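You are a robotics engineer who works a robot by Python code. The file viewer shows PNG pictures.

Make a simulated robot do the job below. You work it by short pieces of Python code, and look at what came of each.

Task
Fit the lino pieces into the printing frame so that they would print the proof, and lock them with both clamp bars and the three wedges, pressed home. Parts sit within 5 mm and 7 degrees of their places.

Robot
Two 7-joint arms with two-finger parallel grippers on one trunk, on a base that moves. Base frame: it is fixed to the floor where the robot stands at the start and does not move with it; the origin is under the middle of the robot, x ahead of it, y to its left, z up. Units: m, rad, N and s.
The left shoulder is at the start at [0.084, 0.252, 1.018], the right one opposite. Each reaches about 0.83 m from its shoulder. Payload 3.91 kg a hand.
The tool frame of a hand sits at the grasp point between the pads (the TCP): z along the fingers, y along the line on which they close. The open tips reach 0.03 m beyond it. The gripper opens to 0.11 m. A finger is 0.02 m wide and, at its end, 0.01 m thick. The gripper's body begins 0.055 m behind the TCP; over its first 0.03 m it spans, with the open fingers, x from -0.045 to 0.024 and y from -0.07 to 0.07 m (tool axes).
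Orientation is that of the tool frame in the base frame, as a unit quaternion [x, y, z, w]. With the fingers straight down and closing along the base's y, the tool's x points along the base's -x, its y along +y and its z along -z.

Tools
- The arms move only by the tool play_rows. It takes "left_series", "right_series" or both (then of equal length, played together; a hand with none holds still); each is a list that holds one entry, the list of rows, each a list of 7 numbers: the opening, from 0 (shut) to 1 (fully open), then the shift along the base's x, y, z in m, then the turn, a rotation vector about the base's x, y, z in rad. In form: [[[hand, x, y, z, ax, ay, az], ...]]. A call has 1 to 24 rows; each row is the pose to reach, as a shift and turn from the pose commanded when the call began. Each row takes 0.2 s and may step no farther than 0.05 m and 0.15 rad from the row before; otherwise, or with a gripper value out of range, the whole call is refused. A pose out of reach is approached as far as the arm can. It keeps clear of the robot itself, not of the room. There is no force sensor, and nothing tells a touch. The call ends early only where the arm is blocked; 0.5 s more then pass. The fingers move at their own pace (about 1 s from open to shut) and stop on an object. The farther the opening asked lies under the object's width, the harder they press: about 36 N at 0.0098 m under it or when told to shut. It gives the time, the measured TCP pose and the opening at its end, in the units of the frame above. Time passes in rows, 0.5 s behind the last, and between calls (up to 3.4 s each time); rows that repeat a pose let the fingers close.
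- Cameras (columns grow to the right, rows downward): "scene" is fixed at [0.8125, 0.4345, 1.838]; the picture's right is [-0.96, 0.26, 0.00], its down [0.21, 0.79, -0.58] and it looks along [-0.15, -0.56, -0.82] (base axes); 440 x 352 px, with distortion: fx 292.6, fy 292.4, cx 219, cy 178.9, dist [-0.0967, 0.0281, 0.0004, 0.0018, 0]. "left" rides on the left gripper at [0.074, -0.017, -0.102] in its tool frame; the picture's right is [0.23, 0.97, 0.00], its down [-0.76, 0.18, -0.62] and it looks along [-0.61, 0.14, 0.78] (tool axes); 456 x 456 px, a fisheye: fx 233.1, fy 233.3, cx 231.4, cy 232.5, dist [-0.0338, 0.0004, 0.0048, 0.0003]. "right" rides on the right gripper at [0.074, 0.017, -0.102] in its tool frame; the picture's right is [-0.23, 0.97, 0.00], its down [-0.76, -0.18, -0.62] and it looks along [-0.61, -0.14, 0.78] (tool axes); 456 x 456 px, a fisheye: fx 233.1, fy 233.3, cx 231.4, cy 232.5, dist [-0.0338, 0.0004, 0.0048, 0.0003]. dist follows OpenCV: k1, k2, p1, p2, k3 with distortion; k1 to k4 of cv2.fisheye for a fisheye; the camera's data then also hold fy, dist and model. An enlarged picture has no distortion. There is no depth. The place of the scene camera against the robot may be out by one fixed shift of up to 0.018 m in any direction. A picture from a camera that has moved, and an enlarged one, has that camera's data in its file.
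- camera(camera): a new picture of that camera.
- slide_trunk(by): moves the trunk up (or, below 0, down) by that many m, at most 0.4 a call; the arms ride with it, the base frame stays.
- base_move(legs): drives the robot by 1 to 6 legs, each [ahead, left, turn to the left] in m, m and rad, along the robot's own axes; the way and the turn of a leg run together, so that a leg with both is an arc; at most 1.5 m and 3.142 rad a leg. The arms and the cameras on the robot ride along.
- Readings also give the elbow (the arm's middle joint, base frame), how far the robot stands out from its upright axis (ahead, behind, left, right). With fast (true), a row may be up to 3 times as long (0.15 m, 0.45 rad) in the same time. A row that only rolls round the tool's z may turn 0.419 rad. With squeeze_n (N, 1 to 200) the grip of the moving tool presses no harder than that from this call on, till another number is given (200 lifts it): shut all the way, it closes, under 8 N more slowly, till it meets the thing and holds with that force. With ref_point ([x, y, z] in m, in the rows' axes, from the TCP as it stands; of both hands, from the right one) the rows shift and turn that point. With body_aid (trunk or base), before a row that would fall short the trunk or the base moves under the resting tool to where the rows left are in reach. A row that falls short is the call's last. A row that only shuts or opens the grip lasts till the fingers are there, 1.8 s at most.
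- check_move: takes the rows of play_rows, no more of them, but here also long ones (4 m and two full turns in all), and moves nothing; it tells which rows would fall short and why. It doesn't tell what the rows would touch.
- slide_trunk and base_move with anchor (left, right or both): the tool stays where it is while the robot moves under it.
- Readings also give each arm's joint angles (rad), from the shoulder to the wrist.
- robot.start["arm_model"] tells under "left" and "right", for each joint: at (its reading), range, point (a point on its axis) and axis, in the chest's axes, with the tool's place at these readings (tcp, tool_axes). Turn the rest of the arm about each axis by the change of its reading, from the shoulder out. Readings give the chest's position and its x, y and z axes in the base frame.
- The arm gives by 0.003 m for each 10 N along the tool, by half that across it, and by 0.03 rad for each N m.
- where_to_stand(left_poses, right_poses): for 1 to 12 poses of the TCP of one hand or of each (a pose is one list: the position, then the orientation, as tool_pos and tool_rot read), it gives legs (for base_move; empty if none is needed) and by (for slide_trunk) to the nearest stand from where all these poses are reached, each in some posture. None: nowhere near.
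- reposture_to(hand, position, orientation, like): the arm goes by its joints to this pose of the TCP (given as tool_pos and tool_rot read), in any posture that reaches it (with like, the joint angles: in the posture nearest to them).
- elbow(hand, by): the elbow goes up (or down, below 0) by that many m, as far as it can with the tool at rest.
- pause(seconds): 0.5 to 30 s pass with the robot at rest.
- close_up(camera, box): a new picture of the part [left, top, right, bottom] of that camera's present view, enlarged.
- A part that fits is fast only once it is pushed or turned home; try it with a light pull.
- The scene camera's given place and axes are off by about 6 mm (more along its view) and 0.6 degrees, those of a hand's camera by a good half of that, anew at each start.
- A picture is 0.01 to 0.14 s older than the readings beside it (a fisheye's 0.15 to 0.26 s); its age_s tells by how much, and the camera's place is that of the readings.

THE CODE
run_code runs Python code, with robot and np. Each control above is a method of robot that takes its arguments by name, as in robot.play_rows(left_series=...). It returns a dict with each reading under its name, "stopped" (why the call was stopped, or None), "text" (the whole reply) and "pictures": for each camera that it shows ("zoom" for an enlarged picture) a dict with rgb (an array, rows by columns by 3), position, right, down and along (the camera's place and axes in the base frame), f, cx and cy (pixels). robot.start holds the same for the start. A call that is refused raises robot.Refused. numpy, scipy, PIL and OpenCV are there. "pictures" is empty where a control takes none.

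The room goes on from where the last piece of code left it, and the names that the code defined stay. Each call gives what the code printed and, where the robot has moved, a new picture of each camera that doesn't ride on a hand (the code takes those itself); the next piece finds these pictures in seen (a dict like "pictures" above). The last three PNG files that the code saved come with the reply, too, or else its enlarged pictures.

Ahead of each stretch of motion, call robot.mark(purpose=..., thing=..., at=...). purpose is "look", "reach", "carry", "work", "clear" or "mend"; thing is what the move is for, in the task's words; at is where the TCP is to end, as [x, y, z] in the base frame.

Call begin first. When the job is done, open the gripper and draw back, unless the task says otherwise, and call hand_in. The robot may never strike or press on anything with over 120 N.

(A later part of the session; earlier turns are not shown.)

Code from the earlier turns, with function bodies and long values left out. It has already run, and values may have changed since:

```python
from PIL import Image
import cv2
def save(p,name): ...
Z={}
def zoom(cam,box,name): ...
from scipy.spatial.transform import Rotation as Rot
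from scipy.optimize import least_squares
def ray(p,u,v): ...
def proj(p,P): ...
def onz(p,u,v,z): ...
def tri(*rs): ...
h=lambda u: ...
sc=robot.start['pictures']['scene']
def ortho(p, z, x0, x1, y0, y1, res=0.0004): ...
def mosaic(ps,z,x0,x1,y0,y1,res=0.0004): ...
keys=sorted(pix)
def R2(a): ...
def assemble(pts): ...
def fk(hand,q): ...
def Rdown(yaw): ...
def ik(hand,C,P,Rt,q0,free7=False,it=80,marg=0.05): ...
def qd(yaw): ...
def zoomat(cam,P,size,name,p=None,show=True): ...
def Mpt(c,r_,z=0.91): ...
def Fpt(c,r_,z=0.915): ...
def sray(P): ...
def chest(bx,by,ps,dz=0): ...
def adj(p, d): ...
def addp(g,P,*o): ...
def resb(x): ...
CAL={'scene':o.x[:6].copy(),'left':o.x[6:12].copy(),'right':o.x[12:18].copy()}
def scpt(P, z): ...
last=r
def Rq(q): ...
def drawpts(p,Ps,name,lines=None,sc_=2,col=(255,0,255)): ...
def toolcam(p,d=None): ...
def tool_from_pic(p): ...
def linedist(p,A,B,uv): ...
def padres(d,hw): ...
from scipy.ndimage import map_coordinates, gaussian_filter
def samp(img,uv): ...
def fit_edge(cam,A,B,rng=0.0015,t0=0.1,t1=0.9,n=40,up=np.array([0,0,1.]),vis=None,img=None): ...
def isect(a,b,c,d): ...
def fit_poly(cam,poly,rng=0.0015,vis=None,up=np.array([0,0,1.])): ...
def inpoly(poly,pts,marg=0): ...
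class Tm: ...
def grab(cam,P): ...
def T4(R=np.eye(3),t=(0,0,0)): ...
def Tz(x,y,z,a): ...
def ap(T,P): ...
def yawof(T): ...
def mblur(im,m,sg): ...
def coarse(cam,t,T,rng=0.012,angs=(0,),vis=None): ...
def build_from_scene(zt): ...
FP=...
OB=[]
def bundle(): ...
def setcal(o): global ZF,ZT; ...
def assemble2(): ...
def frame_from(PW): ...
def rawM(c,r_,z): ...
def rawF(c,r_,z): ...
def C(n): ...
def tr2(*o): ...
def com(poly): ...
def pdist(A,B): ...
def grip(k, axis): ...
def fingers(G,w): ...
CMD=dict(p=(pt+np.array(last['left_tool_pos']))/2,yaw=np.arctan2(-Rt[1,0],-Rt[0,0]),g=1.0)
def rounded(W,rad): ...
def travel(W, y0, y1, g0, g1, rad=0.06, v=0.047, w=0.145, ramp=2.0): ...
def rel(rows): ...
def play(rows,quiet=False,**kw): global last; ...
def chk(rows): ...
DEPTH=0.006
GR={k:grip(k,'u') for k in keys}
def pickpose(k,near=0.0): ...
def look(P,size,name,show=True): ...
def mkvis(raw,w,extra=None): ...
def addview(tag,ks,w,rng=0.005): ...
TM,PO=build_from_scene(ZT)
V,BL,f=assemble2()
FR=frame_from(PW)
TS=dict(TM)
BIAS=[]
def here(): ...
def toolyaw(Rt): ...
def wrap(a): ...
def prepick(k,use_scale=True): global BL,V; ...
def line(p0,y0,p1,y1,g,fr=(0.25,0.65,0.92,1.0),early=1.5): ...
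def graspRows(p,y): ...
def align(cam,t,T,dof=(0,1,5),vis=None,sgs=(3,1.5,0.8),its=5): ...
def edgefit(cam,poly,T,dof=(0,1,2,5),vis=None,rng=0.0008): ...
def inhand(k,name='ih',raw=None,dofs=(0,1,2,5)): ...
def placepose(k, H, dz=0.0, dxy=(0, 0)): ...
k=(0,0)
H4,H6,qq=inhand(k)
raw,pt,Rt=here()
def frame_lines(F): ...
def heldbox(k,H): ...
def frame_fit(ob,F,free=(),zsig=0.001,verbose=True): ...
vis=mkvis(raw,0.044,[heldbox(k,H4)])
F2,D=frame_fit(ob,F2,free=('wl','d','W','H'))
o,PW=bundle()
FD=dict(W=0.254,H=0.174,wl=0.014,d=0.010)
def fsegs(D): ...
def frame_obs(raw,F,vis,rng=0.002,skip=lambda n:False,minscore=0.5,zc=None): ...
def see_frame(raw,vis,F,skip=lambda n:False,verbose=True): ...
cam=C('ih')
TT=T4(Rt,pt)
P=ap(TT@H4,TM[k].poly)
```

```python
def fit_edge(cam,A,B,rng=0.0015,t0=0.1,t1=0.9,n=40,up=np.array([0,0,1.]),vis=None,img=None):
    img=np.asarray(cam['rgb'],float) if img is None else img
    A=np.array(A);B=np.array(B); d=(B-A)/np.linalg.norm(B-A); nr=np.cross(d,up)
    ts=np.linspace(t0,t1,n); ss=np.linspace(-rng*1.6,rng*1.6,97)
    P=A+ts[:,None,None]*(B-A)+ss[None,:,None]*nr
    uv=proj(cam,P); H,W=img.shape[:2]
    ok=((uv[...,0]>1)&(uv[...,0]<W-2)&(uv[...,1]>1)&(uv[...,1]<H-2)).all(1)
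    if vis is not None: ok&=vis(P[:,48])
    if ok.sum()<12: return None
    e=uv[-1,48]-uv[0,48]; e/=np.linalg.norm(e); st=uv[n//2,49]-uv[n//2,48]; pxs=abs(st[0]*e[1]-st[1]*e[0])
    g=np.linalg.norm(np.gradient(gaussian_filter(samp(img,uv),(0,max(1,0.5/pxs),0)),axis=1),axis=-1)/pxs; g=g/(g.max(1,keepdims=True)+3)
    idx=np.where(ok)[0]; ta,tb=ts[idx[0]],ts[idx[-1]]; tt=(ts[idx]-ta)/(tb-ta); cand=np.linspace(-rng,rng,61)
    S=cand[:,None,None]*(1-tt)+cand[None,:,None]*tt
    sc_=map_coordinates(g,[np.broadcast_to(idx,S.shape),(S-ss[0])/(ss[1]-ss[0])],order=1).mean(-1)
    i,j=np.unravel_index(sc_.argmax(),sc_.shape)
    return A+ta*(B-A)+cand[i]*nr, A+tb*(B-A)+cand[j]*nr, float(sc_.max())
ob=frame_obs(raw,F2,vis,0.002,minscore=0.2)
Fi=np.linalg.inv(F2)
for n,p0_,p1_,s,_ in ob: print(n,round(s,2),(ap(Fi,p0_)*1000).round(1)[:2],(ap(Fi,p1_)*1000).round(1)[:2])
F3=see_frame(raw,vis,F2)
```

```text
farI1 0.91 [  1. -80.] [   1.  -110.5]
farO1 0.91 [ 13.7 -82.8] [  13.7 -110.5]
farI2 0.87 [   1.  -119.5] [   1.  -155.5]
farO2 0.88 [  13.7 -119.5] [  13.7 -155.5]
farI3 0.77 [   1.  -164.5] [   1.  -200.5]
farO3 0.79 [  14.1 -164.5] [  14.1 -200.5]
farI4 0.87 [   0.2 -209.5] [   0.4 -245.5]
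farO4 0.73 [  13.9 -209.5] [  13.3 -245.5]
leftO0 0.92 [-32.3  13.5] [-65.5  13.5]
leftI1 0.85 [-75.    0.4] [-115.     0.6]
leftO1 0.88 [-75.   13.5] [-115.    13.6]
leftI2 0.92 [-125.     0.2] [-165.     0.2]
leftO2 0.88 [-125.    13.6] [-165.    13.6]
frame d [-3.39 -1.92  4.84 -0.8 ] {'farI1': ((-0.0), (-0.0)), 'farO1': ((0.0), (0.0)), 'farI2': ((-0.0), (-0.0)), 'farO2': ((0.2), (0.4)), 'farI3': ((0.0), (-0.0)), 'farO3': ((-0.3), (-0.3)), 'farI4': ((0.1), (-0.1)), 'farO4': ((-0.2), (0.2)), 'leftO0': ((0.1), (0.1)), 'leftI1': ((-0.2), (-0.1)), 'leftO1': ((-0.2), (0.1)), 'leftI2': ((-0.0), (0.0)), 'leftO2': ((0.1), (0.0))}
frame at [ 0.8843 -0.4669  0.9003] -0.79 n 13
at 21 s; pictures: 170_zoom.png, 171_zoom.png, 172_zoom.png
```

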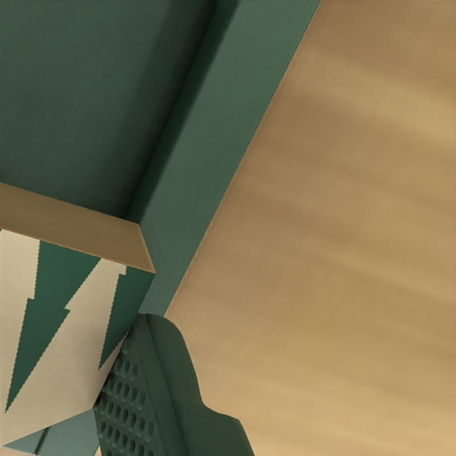

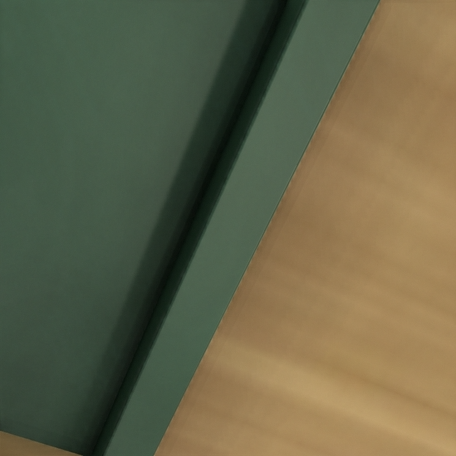

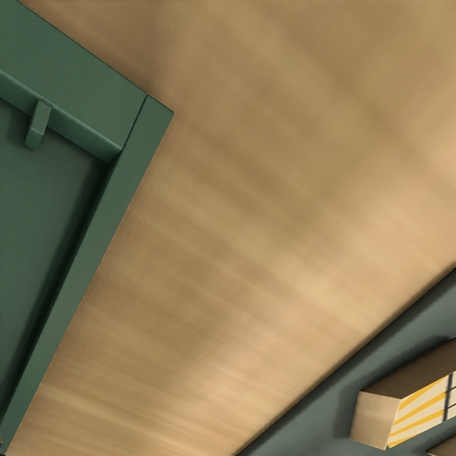

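```python
def frame_obs(raw,F,vis,rng=0.002,skip=lambda n:False,minscore=0.6,zc=None):
    S=fsegs(FD); ob=[]; cr=adj(raw,CAL['left']); zc={} if zc is None else zc; ol=ap(np.linalg.inv(F),cr['position'])
    for n,(a,b) in S.items():
        if skip(n): continue
        if (n[:5]=='nearO' and ol[0]<-0.185) or (n[:5]=='leftO' and ol[1]>0.012) or (n[:6]=='rightO' and ol[1]<-0.266) or (n[:4]=='farO' and ol[0]>0.012): continue
        A,B=ap(F,a),ap(F,b); mid=(A+B)/2; uv=proj(cr,np.array([A,B]))
        if np.linalg.norm(uv-232,axis=1).min()>262 or vis(A+np.linspace(.1,.9,9)[:,None]*(B-A)).mean()<0.45: continue
        cam=None
        for c_ in zc.values():
            u=proj(c_,np.array([A,B]))
            if u.min()>12 and u.max()<444: cam=c_
        if cam is None: cam=zc[n]=adj(zoomat('left',mid,100,'tmp',p=raw,show=False),CAL['left'])
        e=fit_edge(cam,A,B,rng,vis=vis)
        if e is not None and e[2]>minscore: ob.append((n,e[0],e[1],e[2],cam['position']))
    return ob
def frame_fit(ob,F,zsig=0.001,verbose=True):
    S=fsegs(FD)
    def raw_(x):
        G=F@Tz(*x); r=[]
        for n,p0,p1,s,o_ in ob:
            A,B=ap(G,S[n][0]),ap(G,S[n][1]); nn=np.cross(A-o_,B-o_); nn/=np.linalg.norm(nn); r+=[(p0-o_)@nn,(p1-o_)@nn]
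        return np.array(r)
    sg=np.repeat([0.0002 if 'O' in o_[0] else 0.0005 for o_ in ob],2)
    def res(x):
        r=raw_(x)/sg; return np.r_[np.sign(r)*np.sqrt(2*(np.sqrt(1+r*r)-1)),x[2]/zsig,x[:2]/0.005,x[3]/0.01]
    o=least_squares(res,np.zeros(4),x_scale=0.001); r=raw_(o.x)*1000
    if verbose: print('frame d',(o.x*1000).round(2),' '.join('%s %.1f/%.1f'%(n[0],r[2*i],r[2*i+1]) for i,n in enumerate(ob)))
    return F@Tz(*o.x),None
F3=see_frame(raw,vis,F2)
```

```text
frame d [-0.03 -0.11 -0.06 -0.91] farI1 0.3/0.3 farO1 0.0/-0.0 farI2 0.3/0.2 farO2 0.2/0.3 farI3 0.3/0.2 farO3 -0.4/-0.5 farI4 0.3/0.1 farO4 -0.6/0.2 leftO0 0.2/0.1 leftI1 -0.6/-0.4 leftO1 -0.1/0.0 leftI2 -0.2/-0.1 leftO2 0.1/0.0 rightO0 0.0/-0.0 rightO1 -0.1/-0.1 nearO0 -0.1/-0.0
frame at [ 0.8877 -0.4653  0.8955] -0.86 n 16
at 21 s; pictures: 180_zoom.png, 181_zoom.png, 182_zoom.png
```

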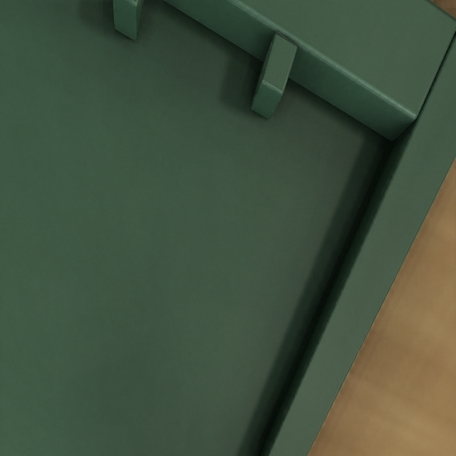

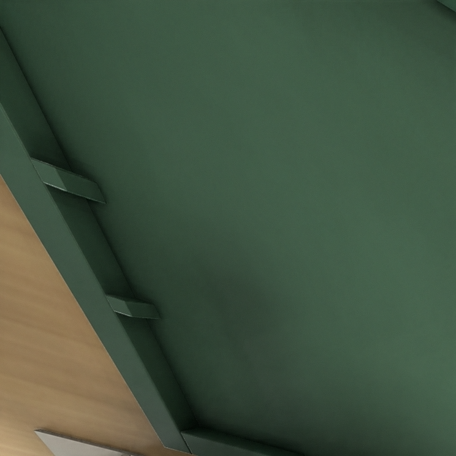

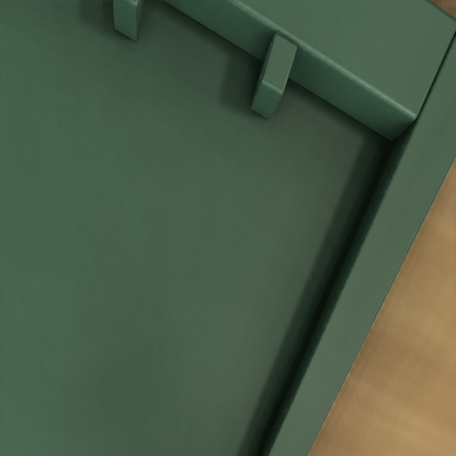

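```python
FR=F3; HP=0.010  # piece top above the rim
print((ap(BL[k],TM[k].poly)*1000).round(1))
def cmd_for(D,H,pt,Rt):
    # command that brings the held thing (pose H in the tool) to the pose D, both as seen in this picture
    cur=T4(Rt,pt)@H; dy=wrap(yawof(D)-yawof(cur)); Rz=Rot.from_euler('z',dy).as_matrix()
    return CMD['p']+(D[:3,3]-Rz@(cur[:3,3]-pt)-pt),CMD['yaw']+dy
def at(k,dx,dy,dz,F=None): return (FR if F is None else F)@T4(t=(dx,dy,HP+dz))@BL[k]
p1,y1=cmd_for(at(k,-.003,-.003,0.002),H4,pt,Rt); p2,_=cmd_for(at(k,.0002,.0002,0.0015),H4,pt,Rt); p3,_=cmd_for(at(k,.0002,.0002,0.0003),H4,pt,Rt)
print(p1,p2,p3,y1)
rows=line(CMD['p'],CMD['yaw'],p1,y1,0,fr=(0.25,0.65,0.92,1.0))+[[0,*(p1+p2)/2,y1],[0,*p2,y1],[0,*p3,y1]]
play(rows)
H4b,H6,qq=inhand(k); raw,pt,Rt=here(); print(pt-CMD['p'])
vis=mkvis(raw,0.044,[heldbox(k,H4b)]); F4=see_frame(raw,vis,FR)
print((ap(np.linalg.inv(F4)@T4(Rt,pt)@H4b,TM[k].poly)*1000).round(1))
zoomat('left',ap(FR,[-0.02,-0.025,0]),150,'f00',p=raw);
```

```text
[[ -0.1 -21.9   0. ]
 [ -0.1 -38.9   0. ]
 [-48.9 -46.7   0. ]
 [-49.4   0.2   0. ]
 [-21.8   0.1   0. ]]
[ 0.85475517 -0.48898462  0.93329967] [ 0.85800298 -0.48583316  0.93279967] [ 0.85800298 -0.48583316  0.93159967] 0.049710390703289864
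t 22.6 n 7 cmd [ 0.858  -0.4858  0.9316] err mm [ 0.3 -0.3  3. ] rot [0.002 0.    0.004] w 0.0437 q [ 2.03  0.86 -1.75  1.54  1.6  -1.42  1.48] elb [ 0.79 -0.19  1.17] chest z 1.1742
in hand (0, 0) vis 1.0 edges 5 
  q 0.989 d [-1.17  0.07 -2.14] rot [-0.    0.    0.49]
  q 0.989 d [-1.23 -0.01 -1.81] rot [-0.2  -0.78  0.31]
  q 0.104 d [-1.27 -0.04 -1.77] rot [-0.1   0.03  0.3 ]
[0.00050954 0.00049542 0.00150372]
frame d [-0.07 -0.03 -0.01 -0.15] farI1 0.1/0.2 farO1 -0.1/-0.1 farI2 0.2/0.2 farO2 0.1/0.2 farI3 0.2/0.1 farO3 -0.3/-0.4 farI4 0.2/0.0 farO4 0.2/0.0 farO9 0.0/-0.2 leftO0 0.1/0.1 leftI1 -0.1/-0.1 leftO1 -0.1/0.1 leftI2 -0.4/-0.5 leftO2 0.1/-0.1 rightO0 0.0/-0.0
frame at [ 0.888  -0.4633  0.8973] -0.86 n 15
[[ -0.3 -22.5   9.6]
 [ -0.4 -39.5   9.6]
 [-49.2 -47.3   9.6]
 [-49.6  -0.3   9.7]
 [-22.   -0.5   9.7]]
at 23 s; pictures: scene, ih.png, f00.png
```

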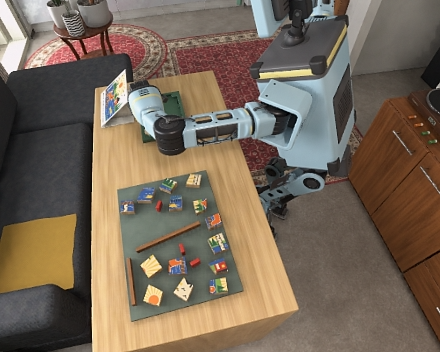

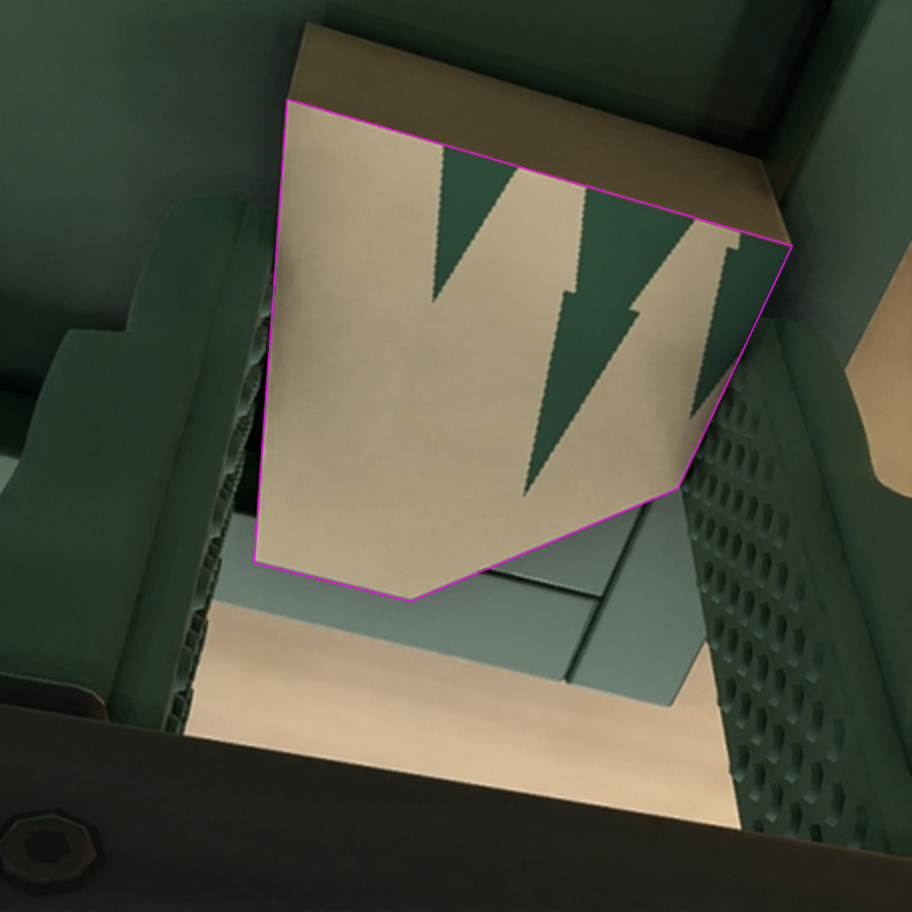

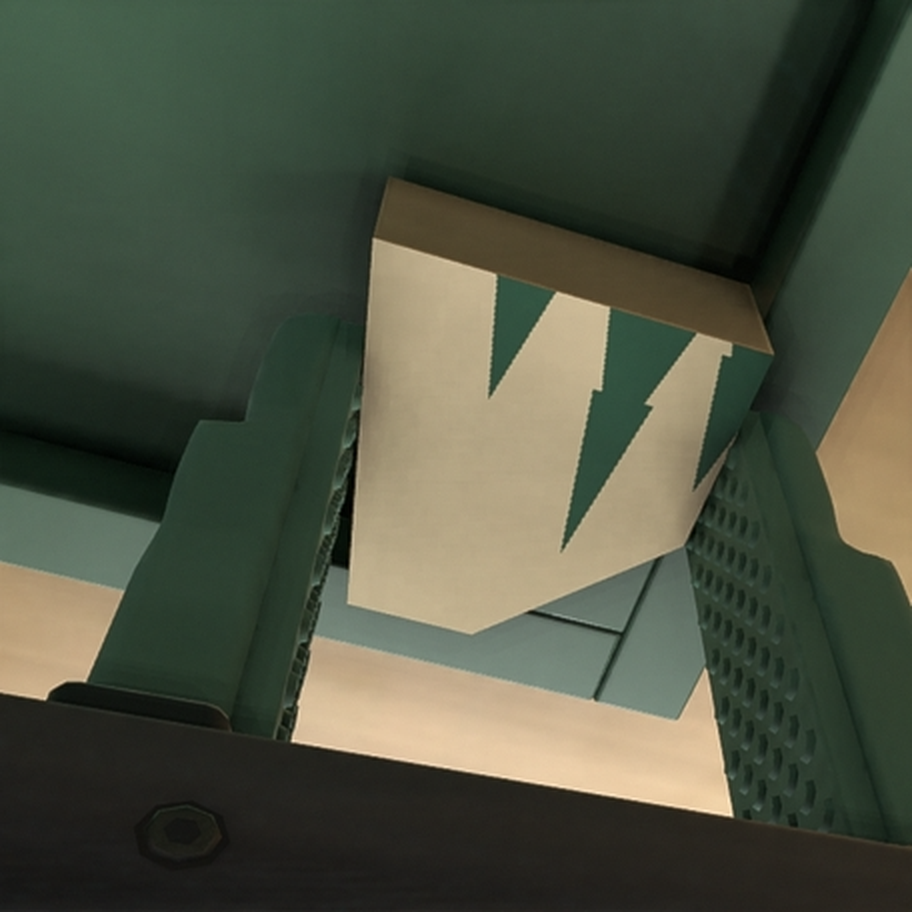

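```python
PLACED={}
def go_next(k,name,release_w=None,gnext=None):
    p,y,w=pickpose(k,near=YAWHINT.get(k,0.0)); hov=p+[0,0,0.033]; g1=(w+0.014)/0.11; rows=[]
    g0=CMD['g']
    if release_w is not None:
        g0=(release_w+0.009)/0.11
        robot.mark(purpose='clear',thing='lino piece',at=(CMD['p']+[0,0,0.03]).tolist())
        rows=[[g0,*CMD['p'],CMD['yaw']]]
    up=CMD['p'].copy(); up[2]=0.988; ov=hov.copy(); ov[2]=0.988
    tr=travel([CMD['p'],up,ov,hov],CMD['yaw'],y,g0,g1,rad=0.045)
    if not chk(tr): raise RuntimeError('reach')
    if release_w is not None:
        if len(tr)+1>24:
            play(rows,quiet=True); rows=[]
    robot.mark(purpose='reach',thing=name,at=p.tolist())
    play(rows+tr)
YAWHINT={(1,3):np.pi,(2,3):-np.pi}
def scene_check(show='sc.png'):
    cam=adj(zoomat('scene',ap(FR,[-0.085,-0.125,0]),72,'scf',p=sc,show=False),CAL['scene'])
    im,_=ortho(cam,0.9062,0.68,0.92,-0.75,-0.43,0.0003); Image.fromarray(im).save(show); return cam
PLACED[(0,0)]=BL[(0,0)]
go_next((0,1),'lino piece with the birds',release_w=0.045)
cam=scene_check()
p,y,w,qq=prepick((0,1))
```

```text
t 27.0 n 19 cmd [0.8472 0.19   0.964 ] err mm [-1.1  1.4  3. ] rot [ 0.003 -0.001  0.002] w 0.0569 q [ 2.19  2.14 -1.62  1.27  1.43 -1.66  0.73] elb [0.55 0.13 1.13] chest z 1.1746
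(0, 1) q 0.899 0.987 vis 1.0 d3 [-2.2 -0.4  0. ] d4 [-1.1  2.  -5.4] bias [-0.2  1.6  0.4] edge [0.97 0.91 0.87 0.97] dpoly [[0.5, -1.1], [-0.8, -0.9], [0.0, 0.9], [0.9, 0.6]]
grip cmd [0.8452 0.1881 0.9306] move [ -2.   -1.9 -33.4] -0.1 w 0.0422
at 27 s; pictures: scene, sc.png, pick.png
```

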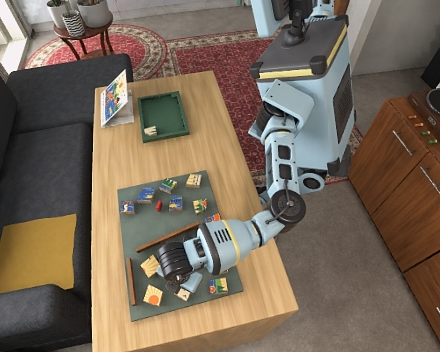

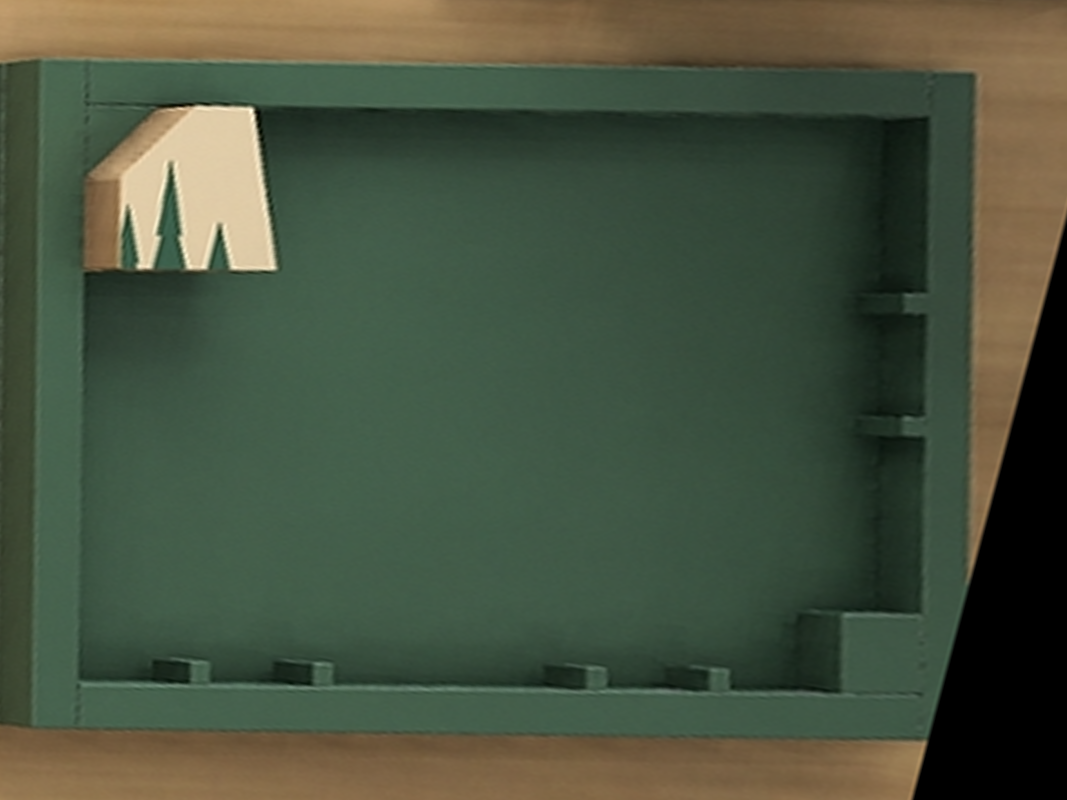

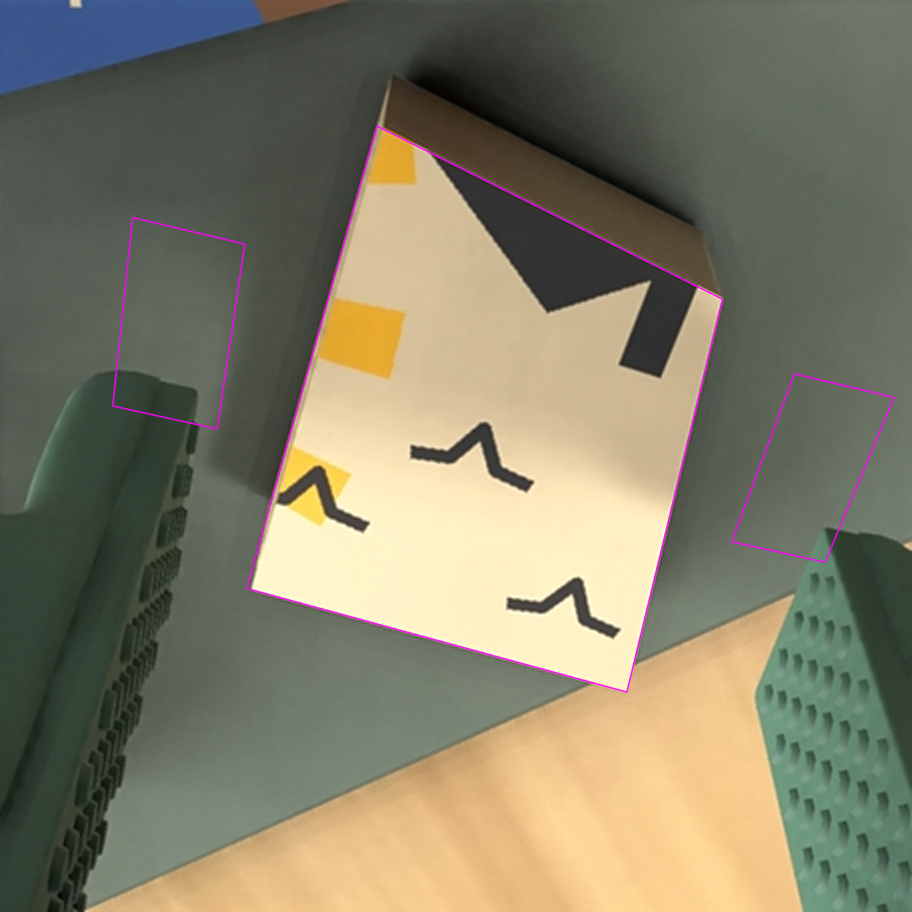

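```python
TM[(0,1)]=TS[(0,1)]
def locate(raw,w,ks,rng=0.008,verbose=True):
    # the camera's pose in the scene model, from all pieces in view
    vis=mkvis(raw,w); cr=adj(raw,CAL['left']); obs=[]
    for k in ks:
        uv=proj(cr,ap(PO[k],TS[k].poly))
        if np.linalg.norm(uv.mean(0)-232)>205 or vis(ap(PO[k],TS[k].G[TS[k].mask][::7])).mean()<0.6: continue
        q=zoomat('left',PO[k][:3,3],max(76,np.ptp(uv,axis=0).max()*1.3),'tmp',p=raw,show=False); cam=adj(q,CAL['left'])
        s,T_=coarse(cam,TS[k],PO[k],rng,vis=vis); T_,qq,fr_=align(cam,TS[k],T_,dof=(0,1,2,5),sgs=(3,1.5),vis=vis)
        if verbose: print(k,round(float(qq),3),round(fr_,2),((T_[:3,3]-PO[k][:3,3])*1000).round(1),np.degrees(yawof(T_)).round(2))
        if qq>0.93: obs.append((ap(PO[k],TS[k].poly*0.7),ap(T_,TS[k].poly*0.7)))
    A=np.vstack([a for a,b in obs]);B=np.vstack([b for a,b in obs]); o_=cr['position']; d=(B-o_)/np.linalg.norm(B-o_,axis=1)[:,None]
    def res(x): return np.r_[np.cross((A-o_)@cv2.Rodrigues(x[3:])[0].T+x[:3],d).ravel()/0.0002,x[3:]/0.004]
    o=least_squares(res,np.zeros(6),x_scale=0.001); print('scene moves by',(o.x*1000).round(1),'rms',o.fun.std().round(2),len(obs)); return o.x
raw,pt,Rt=here(); x=locate(raw,0.057,keys[1:])
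print(Rot.from_matrix(Rt@Rdown(CMD['yaw']).T).as_rotvec(),last['chest axes'],last['chest position'],last['robot x, y, heading'])
drawpts(adj(raw,CAL['left']),[],'left6.png',lines=[ap(PO[j],TS[j].poly) for j in keys[1:]]);
```

```text
(0, 1) 0.992 1.0 [-1.1  2.1 -5.3] -0.08
(0, 2) 0.988 1.0 [-1.3  2.  -5.7] -0.11
(1, 1) 0.998 1.0 [-1.2  2.1 -5.5] -0.06
(1, 3) 0.998 1.0 [-1.1  2.2 -5.4] -0.07
(2, 2) 0.998 1.0 [-1.3  2.1 -5.6] -0.12
scene moves by [-1.2  1.7 -5.6  2.5 -0.2 -1. ] rms 0.27 5
[ 0.00131873 -0.00163865  0.00201466] [[0.669, -0.6236, -0.4044], [0.6819, 0.7315, 0.0001], [0.2957, -0.2758, 0.9146]] [0.2664, -0.3673, 1.1746] [0.2374, -0.34, -0.753]
at 27 s; pictures: left6.png
```

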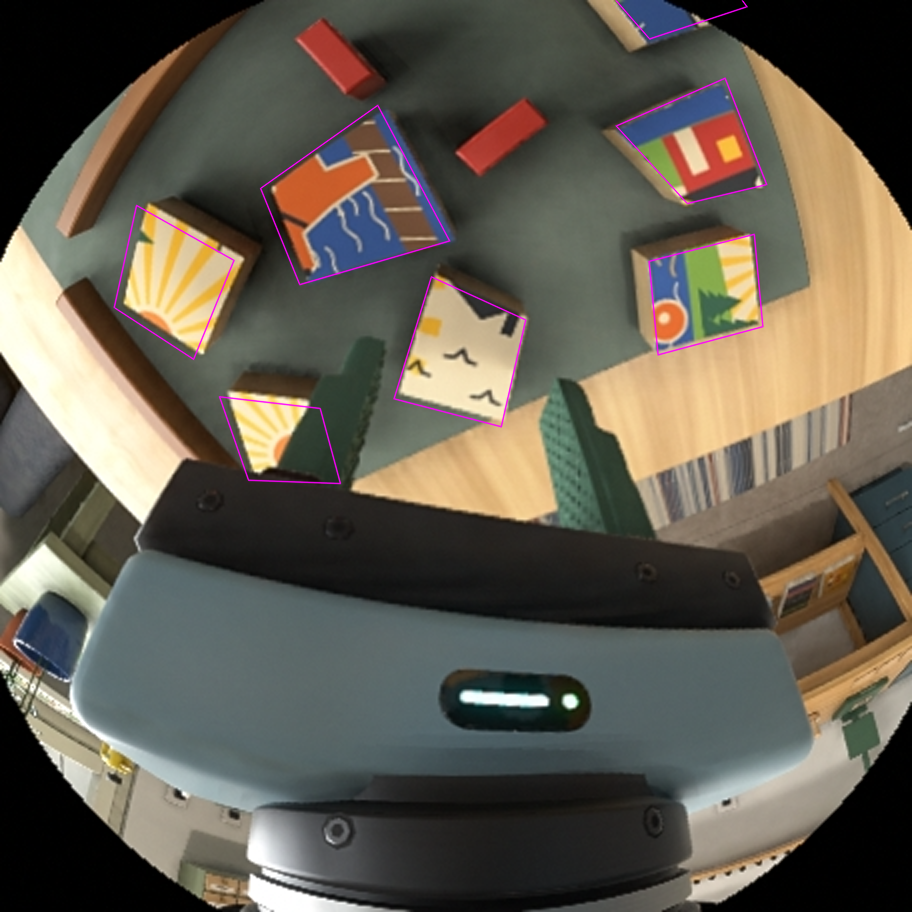

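```python
def prepick(k,show=True):
    global V,BL
    raw,pt,Rt=here(); vis=mkvis(raw,last['left_grip_width']); BIAS.append(pt-CMD['p'])
    n='h%d%d'%k; q=zoomat('left',PO[k][:3,3],120,n,p=raw,show=False); cam=adj(q,CAL['left'])
    s,T_=coarse(cam,TS[k],PO[k],0.009,vis=vis); T_,q4,fr_=align(cam,TS[k],T_,dof=(0,1,2,5),vis=vis,sgs=(4,3,1.5,1))
    P,S=fit_poly(cam,ap(T_,TS[k].poly),0.0009,vis=vis); P,S=fit_poly(cam,P,0.0004,vis=vis)
    dl=(ap(np.linalg.inv(T_),P)-TS[k].poly)[:,:2]*1000
    print(k,'q',round(float(q4),3),'vis',round(fr_,2),'d4',((T_-PO[k])[:3,3]*1000).round(1),'bias',(BIAS[-1]*1000).round(1),'edge',np.round(S,2),'dpoly',dl.round(1).tolist())
    if np.abs(dl).max()>1.3: print('outline kept from the scene camera'); P=ap(T_,TS[k].poly)
    TM[k]=Tm(cam,P,T_); V,BL,f=assemble2(); GR[k]=grip(k,'u'); G,w,_=GR[k]
    Gw=T_@np.linalg.inv(BL[k])@G; tgt=Gw[:3,3]+[0,0,0.03-DEPTH]
    p=CMD['p']+(tgt-pt); y=CMD['yaw']+wrap(yawof(Gw)-toolyaw(Rt))
    drawpts(cam,[],'pick.png' if show else None,lines=[P]+[f_ for f_ in fingers(Gw,CMD['g']*0.11)])
    print('grip cmd',p.round(4),'move',((p-CMD['p'])*1000).round(1),np.degrees(y-CMD['yaw']).round(1),'w',round(w,4),'block',V[3,5].round(1))
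    assert q4>0.95 and np.abs((T_-PO[k])[:3,3]).max()<0.009
    return p,y,w,q4
k=(0,1); p,y,w,qq=prepick(k)
def nominalH(k):
    G,w,_=GR[k]; return np.linalg.inv(G@T4(np.diag([-1.,1,-1]),(0,0,0.03-DEPTH)))@BL[k]
def grasp_and_carry(k,p,y,name,dz=0.028):
    robot.mark(purpose='reach',thing=name,at=p.tolist())
    r=play(graspRows(p,y),squeeze_n=15); w=GR[k][1]
    assert w-0.005<r['left_grip_width']<w+0.003, 'grip width'
    H4,H6,qq=inhand(k); assert qq>0.95 and 0.03-H4[2,3]>0.0033, 'depth'
    TT=FRC@T4(t=(-.003,-.003,HP+dz))@BL[k]@np.linalg.inv(H4); hp=TT[:3,3]; hy=toolyaw(TT[:3,:3])
    up=CMD['p'].copy(); up[2]=0.992; ov=hp.copy(); ov[2]=0.992
    rows=travel([CMD['p'],up,ov,hp],CMD['yaw'],hy,0,0,rad=0.04); assert chk(rows)
    robot.mark(purpose='carry',thing=name,at=(hp-[0,0,dz]).tolist())
    play(rows)
FRC=T4(FR[:3,:3],[0.8872,-0.4646,0.8951])  # the frame in commanded coordinates
```

```text
(0, 1) q 0.991 vis 1.0 d4 [-1.1  2.  -5.2] bias [-0.2  1.6  0.4] edge [0.97 0.92 0.87 0.97] dpoly [[0.0, -0.0], [0.2, -0.5], [0.3, -0.4], [0.1, 0.0]]
grip cmd [0.8464 0.1904 0.9254] move [ -0.8   0.3 -38.6] -0.1 w 0.0436 block [228.1 148.7]
at 27 s; pictures: pick.png
```

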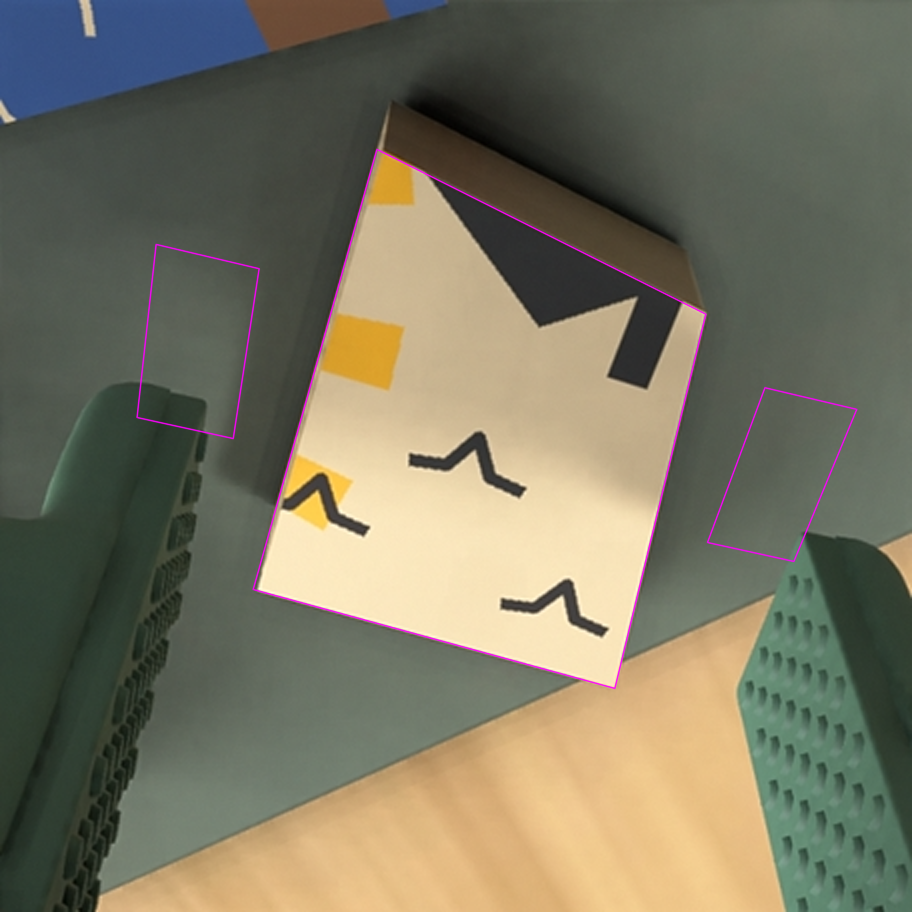

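```python
def fit_poly2(cam,poly,vis):
    n=len(poly); E=[];S=[]; c=poly.mean(0); o_=cam['position']
    for i in range(n):
        A,B=poly[i],poly[(i+1)%n]; d=(B-A)/np.linalg.norm(B-A); nr=np.array([d[1],-d[0],0]); nr*=np.sign(nr@(A-c))
        strip=((o_-A)@nr)*0.02/(o_[2]-A[2]+0.02)
        e=None if 0.0001<strip<0.0016 else fit_edge(cam,A,B,0.0008,vis=vis)
        if e is None or e[2]<0.6: e=(A,B,0)
        E.append(e[:2]);S.append(round(e[2],2))
    return np.array([isect(*E[i-1],*E[i]) for i in range(n)]),S
def prepick(k,show=True):
    global V,BL
    raw,pt,Rt=here(); vis=mkvis(raw,last['left_grip_width']); BIAS.append(pt-CMD['p'])
    n='h%d%d'%k; q=zoomat('left',PO[k][:3,3],120,n,p=raw,show=False); cam=adj(q,CAL['left'])
    s,T_=coarse(cam,TS[k],PO[k],0.009,vis=vis); T_,q4,fr_=align(cam,TS[k],T_,dof=(0,1,2,5),vis=vis,sgs=(4,3,1.5,1))
    P,S=fit_poly2(cam,ap(T_,TS[k].poly),vis)
    dl=(ap(np.linalg.inv(T_),P)-TS[k].poly)[:,:2]*1000
    print(k,'q',round(float(q4),3),'vis',round(fr_,2),'d4',((T_-PO[k])[:3,3]*1000).round(1),'bias',(BIAS[-1]*1000).round(1),'edge',np.round(S,2),'dpoly',dl.round(1).tolist())
    if np.abs(dl).max()>1.3: print('outline kept from the scene camera'); P=ap(T_,TS[k].poly)
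    TM[k]=Tm(cam,P,T_); V,BL,f=assemble2(); GR[k]=grip(k,'u'); G,w,_=GR[k]
    Gw=T_@np.linalg.inv(BL[k])@G; tgt=Gw[:3,3]+[0,0,0.03-DEPTH]
    p=CMD['p']+(tgt-pt); y=CMD['yaw']+wrap(yawof(Gw)-toolyaw(Rt))
    drawpts(cam,[],'pick.png' if show else None,lines=[P]+[f_ for f_ in fingers(Gw,CMD['g']*0.11)])
    print('grip cmd',p.round(4),'move',((p-CMD['p'])*1000).round(1),np.degrees(y-CMD['yaw']).round(1),'w',round(w,4),'block',V[3,5].round(1))
    assert q4>0.95 and np.abs((T_-PO[k])[:3,3]).max()<0.009
    return p,y,w,q4
def survey(raw,vis,F,ks,verbose=True):
    # poses of laid pieces in this picture
    cr=adj(raw,CAL['left']); out={}
    for j in ks:
        T0=F@T4(t=(0,0,HP))@PLACED[j]; uv=proj(cr,ap(T0,TM[j].poly)); fv=vis(ap(T0,TM[j].G[TM[j].mask][::7])).mean()
        if np.linalg.norm(uv.mean(0)-232)>205 or fv<0.22: continue
        cam=adj(zoomat('left',T0[:3,3],max(76,np.ptp(uv,axis=0).max()*1.3),'tmp',p=raw,show=False),CAL['left'])
        s,T_=coarse(cam,TM[j],T0,0.003,vis=vis); T3,q3,fr_=align(cam,TM[j],T_,vis=vis); T_,qq,fr_=align(cam,TM[j],T3,dof=(0,1,2,5),vis=vis,sgs=(1.5,.8))
        out[j]=(T3,T_,q3,fr_)
        if verbose:
            s=''
            for T2 in (T3,T_):
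                D=np.linalg.inv(F@T4(t=(0,0,HP)))@T2; s+=' d %s yaw %.2f'%(((D[:3,3]-BL[j][:3,3])*1000).round(2),np.degrees(wrap(yawof(D)-yawof(BL[j]))))
            print(' ',j,'q %.3f/%.3f vis %.2f'%(q3,qq,fr_),s)
    return out
p,y,w,qq=prepick(k,show=False)
grasp_and_carry(k,p,y,'lino piece with the birds')
H4,H6,qq=inhand(k); raw,pt,Rt=here(); print('bias',pt-CMD['p'])
vis=mkvis(raw,last['left_grip_width'],[heldbox(k,H4)])
F0=T4(FRC[:3,:3],FRC[:3,3]+pt-CMD['p']); F=see_frame(raw,vis,F0); print('frame in cmd',F[:3,3]-pt+CMD['p'])
sv=survey(raw,vis,F,list(PLACED))
zoomat('left',(T4(Rt,pt)@H4)[:3,3]-[0,0,0.02],190,'f00',p=raw);
```

```text
(0, 1) q 0.991 vis 1.0 d4 [-1.1  2.  -5.2] bias [-0.2  1.6  0.4] edge [0.97 0.   0.85 0.97] dpoly [[0.1, 0.0], [-0.1, -0.1], [0.1, 0.1], [0.1, 0.0]]
grip cmd [0.8462 0.1906 0.9254] move [ -1.    0.6 -38.6] -0.1 w 0.0431 block [227.9 148.7]
t 29.3 n 6 cmd [0.8462 0.1906 0.9254] err mm [-0.6  0.7  1.5] rot [ 0.003 -0.003  0.004] w 0.0422 q [ 2.24  2.15 -1.74  1.27  1.42 -1.57  0.73] elb [0.55 0.13 1.12] chest z 1.1742
in hand (0, 1) vis 1.0 edges 4 
  q 0.972 d [0.04 0.43 5.11] rot [-0.   -0.   -0.02]
  q 0.973 d [-0.03  0.29  5.36] rot [-0.32  0.01 -0.06]
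  q 1.818 d [-0.2  -0.46  6.35] rot [-0.29  0.88  0.35]
t 33.9 n 20 cmd [ 0.8519 -0.532   0.952 ] err mm [-0.  -0.5  3. ] rot [-0.002 -0.004 -0.003] w 0.0419 q [ 2.06  0.72 -1.75  1.43  1.64 -1.45  1.51] elb [ 0.79 -0.23  1.18] chest z 1.1729
in hand (0, 1) vis 1.0 edges 4 
  q 0.987 d [0.04 0.39 5.16] rot [ 0.   -0.   -0.05]
  q 0.987 d [0.01 0.32 5.29] rot [-0.17 -0.02 -0.07]
  q 0.189 d [-0.02  0.38  5.12] rot [-0.05  0.08  0.05]
bias [ 0.00095161  0.00051981 -0.00007819]
frame d [-0.08 -0.08 -0.02 -0.32] farI2 -0.4/-0.3 farO2 -0.1/-0.1 farI3 0.2/0.4 farO3 -0.4/-0.3 farI4 0.4/0.4 farO4 0.2/0.2 leftO0 0.0/0.1 leftI1 -0.6/-0.4 leftO1 -0.1/-0.0 leftI2 -0.4/-0.2 leftO2 -0.0/0.2 rightO0 0.1/0.1 rightO1 0.0/0.0 rightO2 -0.0/-0.0 nearO0 0.1/-0.2 nearO1 0.1/0.1
frame at [ 0.8874 -0.4636  0.8968] -1.35 n 16
frame in cmd [ 0.88643712 -0.46407132  0.89692666]
  (0, 0) q 0.999/0.999 vis 0.30  d [ 0.3  -0.31  0.  ] yaw -0.36 d [ 0.38 -0.2  -0.19] yaw -0.31
at 34 s; pictures: scene, ih.png, f00.png
```

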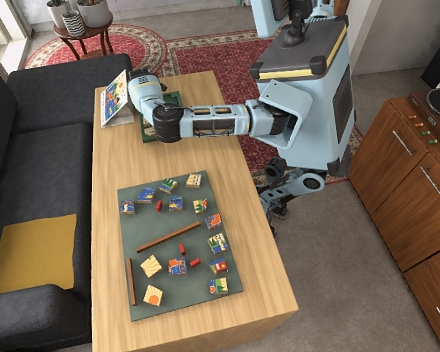

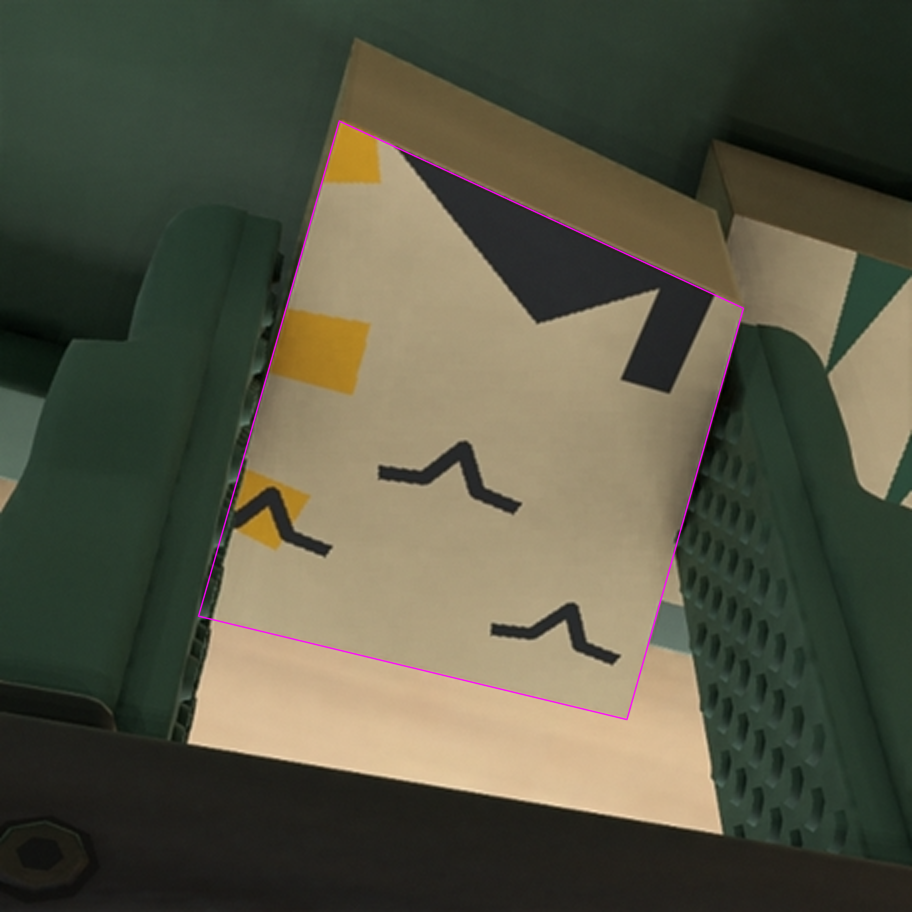

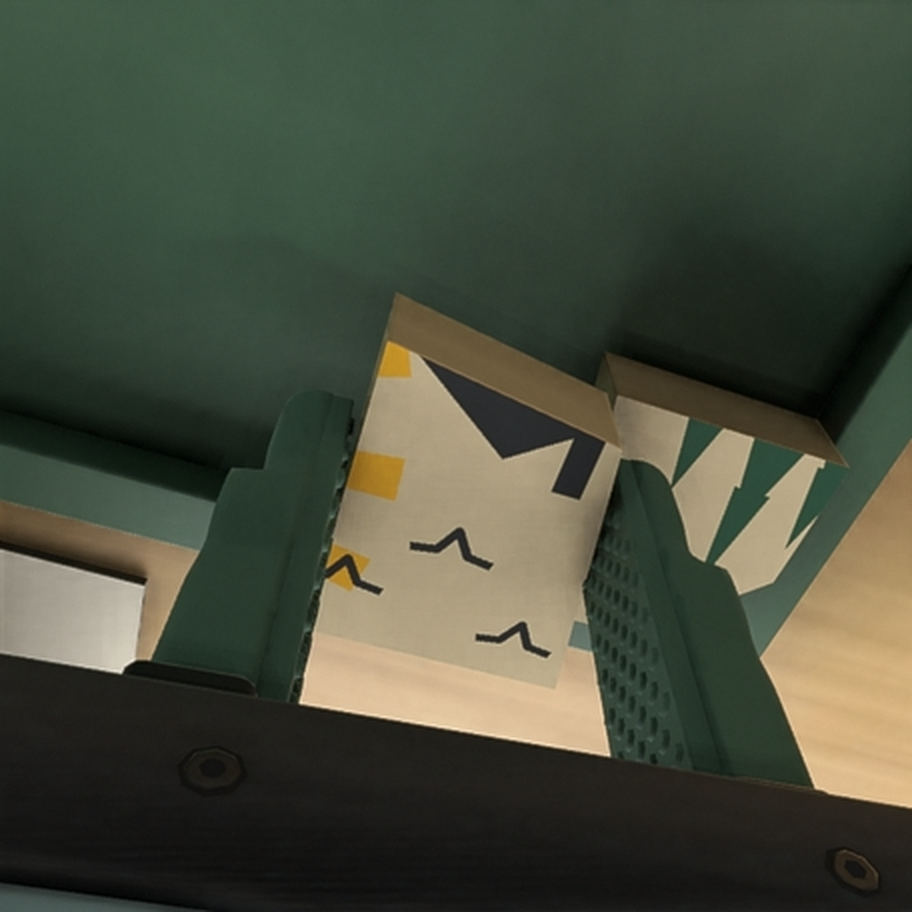

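```python
rel0=np.linalg.inv(T4(Rt,pt))@F; print('age',raw['age_s'])
r=robot.pause(seconds=0.5); print(r['time'],np.array(r['left_tool_pos'])-CMD['p'],r['left_tool_rot'],last['left_tool_rot'])
raw,pt,Rt=here(); print('bias',pt-CMD['p'],raw['age_s'])
vis=mkvis(raw,last['left_grip_width'],[heldbox(k,H4)])
F=see_frame(raw,vis,T4(FRC[:3,:3],FRC[:3,3]+pt-CMD['p'])); print('frame in cmd',F[:3,3]-pt+CMD['p'])
sv=survey(raw,vis,F,list(PLACED))
rel1=np.linalg.inv(T4(Rt,pt))@F; print((rel1[:3,3]-rel0[:3,3])*1000,Rot.from_matrix(rel1[:3,:3]@rel0[:3,:3].T).as_rotvec())
```

```text
age 0.22
34.4 [ 0.00037444 -0.00054627  0.00330765] [-0.028, 1.0, -0.001, 0.001] [-0.028, 1.0, -0.001, 0.002]
bias [0.00128863 0.00045881 0.00018477] 0.196
frame d [-0.12 -0.06 -0.04 -0.  ] farI2 -0.4/-0.3 farO2 -0.1/-0.1 farI3 0.3/0.4 farO3 -0.4/-0.4 farI4 0.4/0.4 farO4 0.2/0.2 leftO0 0.1/0.1 leftI1 -0.6/-0.4 leftO1 -0.1/-0.0 leftI2 -0.4/-0.2 leftO2 0.0/0.1 rightO0 0.1/0.1 rightO1 0.0/0.0 rightO2 0.0/-0.0 nearO0 0.1/-0.3 nearO1 0.1/0.1
frame at [ 0.8878 -0.4635  0.8981] -0.8 n 16
frame in cmd [ 0.88648054 -0.46392966  0.89792799]
  (0, 0) q 0.999/0.999 vis 0.29  d [ 0.27 -0.24  0.  ] yaw -0.34 d [ 0.33 -0.15 -0.15] yaw -0.30
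[-0.12274489  0.11754595 -1.02404054] [-0.0000766  -0.00048118 -0.00892313]
at 34 s; pictures: scene, 248_zoom.png, 249_zoom.png, 250_zoom.png
```

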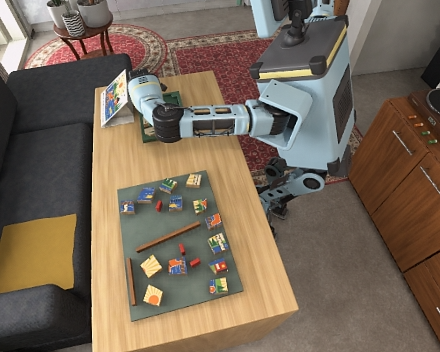

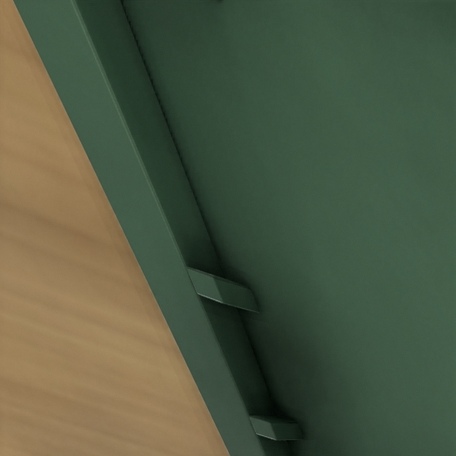

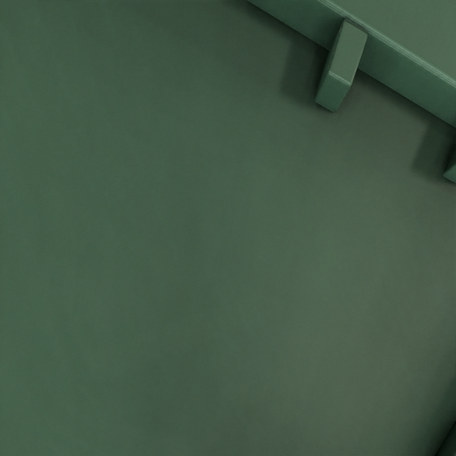

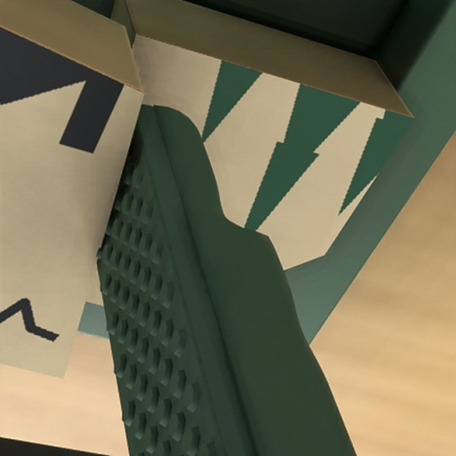

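```python
def travel(W,y0,y1,g0,g1,rad=0.06,v=0.048,w=0.147):
    P=rounded(W,rad); dh=np.linalg.norm(np.diff(P[:,:2],axis=0),axis=1); ds=np.linalg.norm(np.diff(P,axis=0),axis=1)
    f=np.r_[0,np.cumsum(dh+1e-4*ds)]; f/=f[-1]; Y=y0+(y1-y0)*f
    c=np.r_[0,np.cumsum(np.maximum(ds/v,np.abs(np.diff(Y))/w))]
    head=[0.3,0.75]; tail=[0.65,0.27,0.06,0.004]
    sp=np.array(head+[1.0]*max(0,int(np.ceil(c[-1]-sum(head)-sum(tail))))+tail); n=len(sp)
    u=np.cumsum(sp)/sp.sum()*c[-1]; F=np.interp(u,c,f)
    return [[g0+(g1-g0)*min(1,F[i]*2.5)]+[np.interp(u[i],c,P[:,j]) for j in range(3)]+[np.interp(u[i],c,Y)] for i in range(n)]
def set_rows(k,H,F,pt,Rt,dx,dy,dz,dyaw=0.0,off=(-.0025,-.0025),touch=False):
    def A(ax,ay,az):
        D=at(k,ax,ay,az,F); return T4(Rot.from_euler('z',dyaw).as_matrix()@D[:3,:3],D[:3,3])
    lift=0.001 if touch else 0.0003
    p1,y1=cmd_for(A(dx+off[0],dy+off[1],dz+lift),H,pt,Rt); p2,_=cmd_for(A(dx,dy,dz),H,pt,Rt)
    print('set: move',((p2-CMD['p'])*1000).round(1),'yaw',np.degrees(y1-CMD['yaw']).round(2),'drop',round(dz*1000,1))
    m=p1*0.35+p2*0.65; m[2]=p1[2]
    return line(CMD['p'],CMD['yaw'],p1,y1,0,fr=(0.3,0.72,0.96))+[[0,*m,y1],[0,*p2,y1],[0,*p2,y1]]
dep=0.03-H4[2,3]; print(dep)
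FRC=T4(F[:3,:3],[0.8868,-0.4642,0.8972])
play(set_rows(k,H4,F,pt,Rt,-0.0004,-0.0003,dep+0.0014))
PLACED[k]=BL[k]
go_next((0,2),'lino piece with the sun rays',release_w=0.043)
def scene_survey(ks,show=True):
    cam=scene_check('sc.png'); 
    for j in ks:
        T0=FS@T4(t=(0,0,HP))@BL[j]; s,T_=coarse(cam,TM[j],T0,0.005); T_,qq,_=align(cam,TM[j],T_,sgs=(3,2))
        D=np.linalg.inv(FS)@T_; print(' scene',j,'q %.2f d %s yaw %.1f'%(qq,((D[:2,3]-BL[j][:2,3])*1000).round(1),np.degrees(wrap(yawof(D)-yawof(BL[j])))))
FS=frame_from({n:onz(adj(Z['fr'],CAL['scene']),*proj(Z['fr'],Fpt(*uv)),ZF) for n,uv in FP.items()})
scene_survey(list(PLACED))
k=(0,2); p,y,w,qq=prepick(k)
```

```text
0.011164531805353345
set: move [  2.    3.3 -12.7] yaw 0.24 drop 12.6
t 35.6 n 6 cmd [ 0.8539 -0.5286  0.9393] err mm [-1.1 -1.4  1.8] rot [ 0.    -0.002  0.004] w 0.0419 q [ 2.04  0.73 -1.75  1.43  1.63 -1.43  1.51] elb [ 0.78 -0.23  1.17] chest z 1.1729
t 40.1 n 20 cmd [0.9391 0.0974 0.964 ] err mm [-0.5  1.5  0.2] rot [ 0.005  0.004 -0.   ] w 0.0649 q [ 2.17  1.86 -1.69  1.17  1.5  -1.6   2.05] elb [0.63 0.09 1.15] chest z 1.172
 scene (0, 0) q 0.99 d [ 0.4 -0.2] yaw 0.3
 scene (0, 1) q 0.97 d [-2.3 -2.2] yaw -0.1
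(0, 2) q 0.989 vis 1.0 d4 [-2.9  2.6  0.3] bias [-0.   2.  -0.5] edge [0.97 0.97 0.77 0.97] dpoly [[0.3, -0.1], [0.0, -0.1], [0.0, -0.2], [-0.0, 0.0]]
grip cmd [0.936  0.098  0.9317] move [ -3.2   0.6 -32.3] -0.0 w 0.0504 block [227.9 148.7]
at 40 s; pictures: scene, sc.png, pick.png
```

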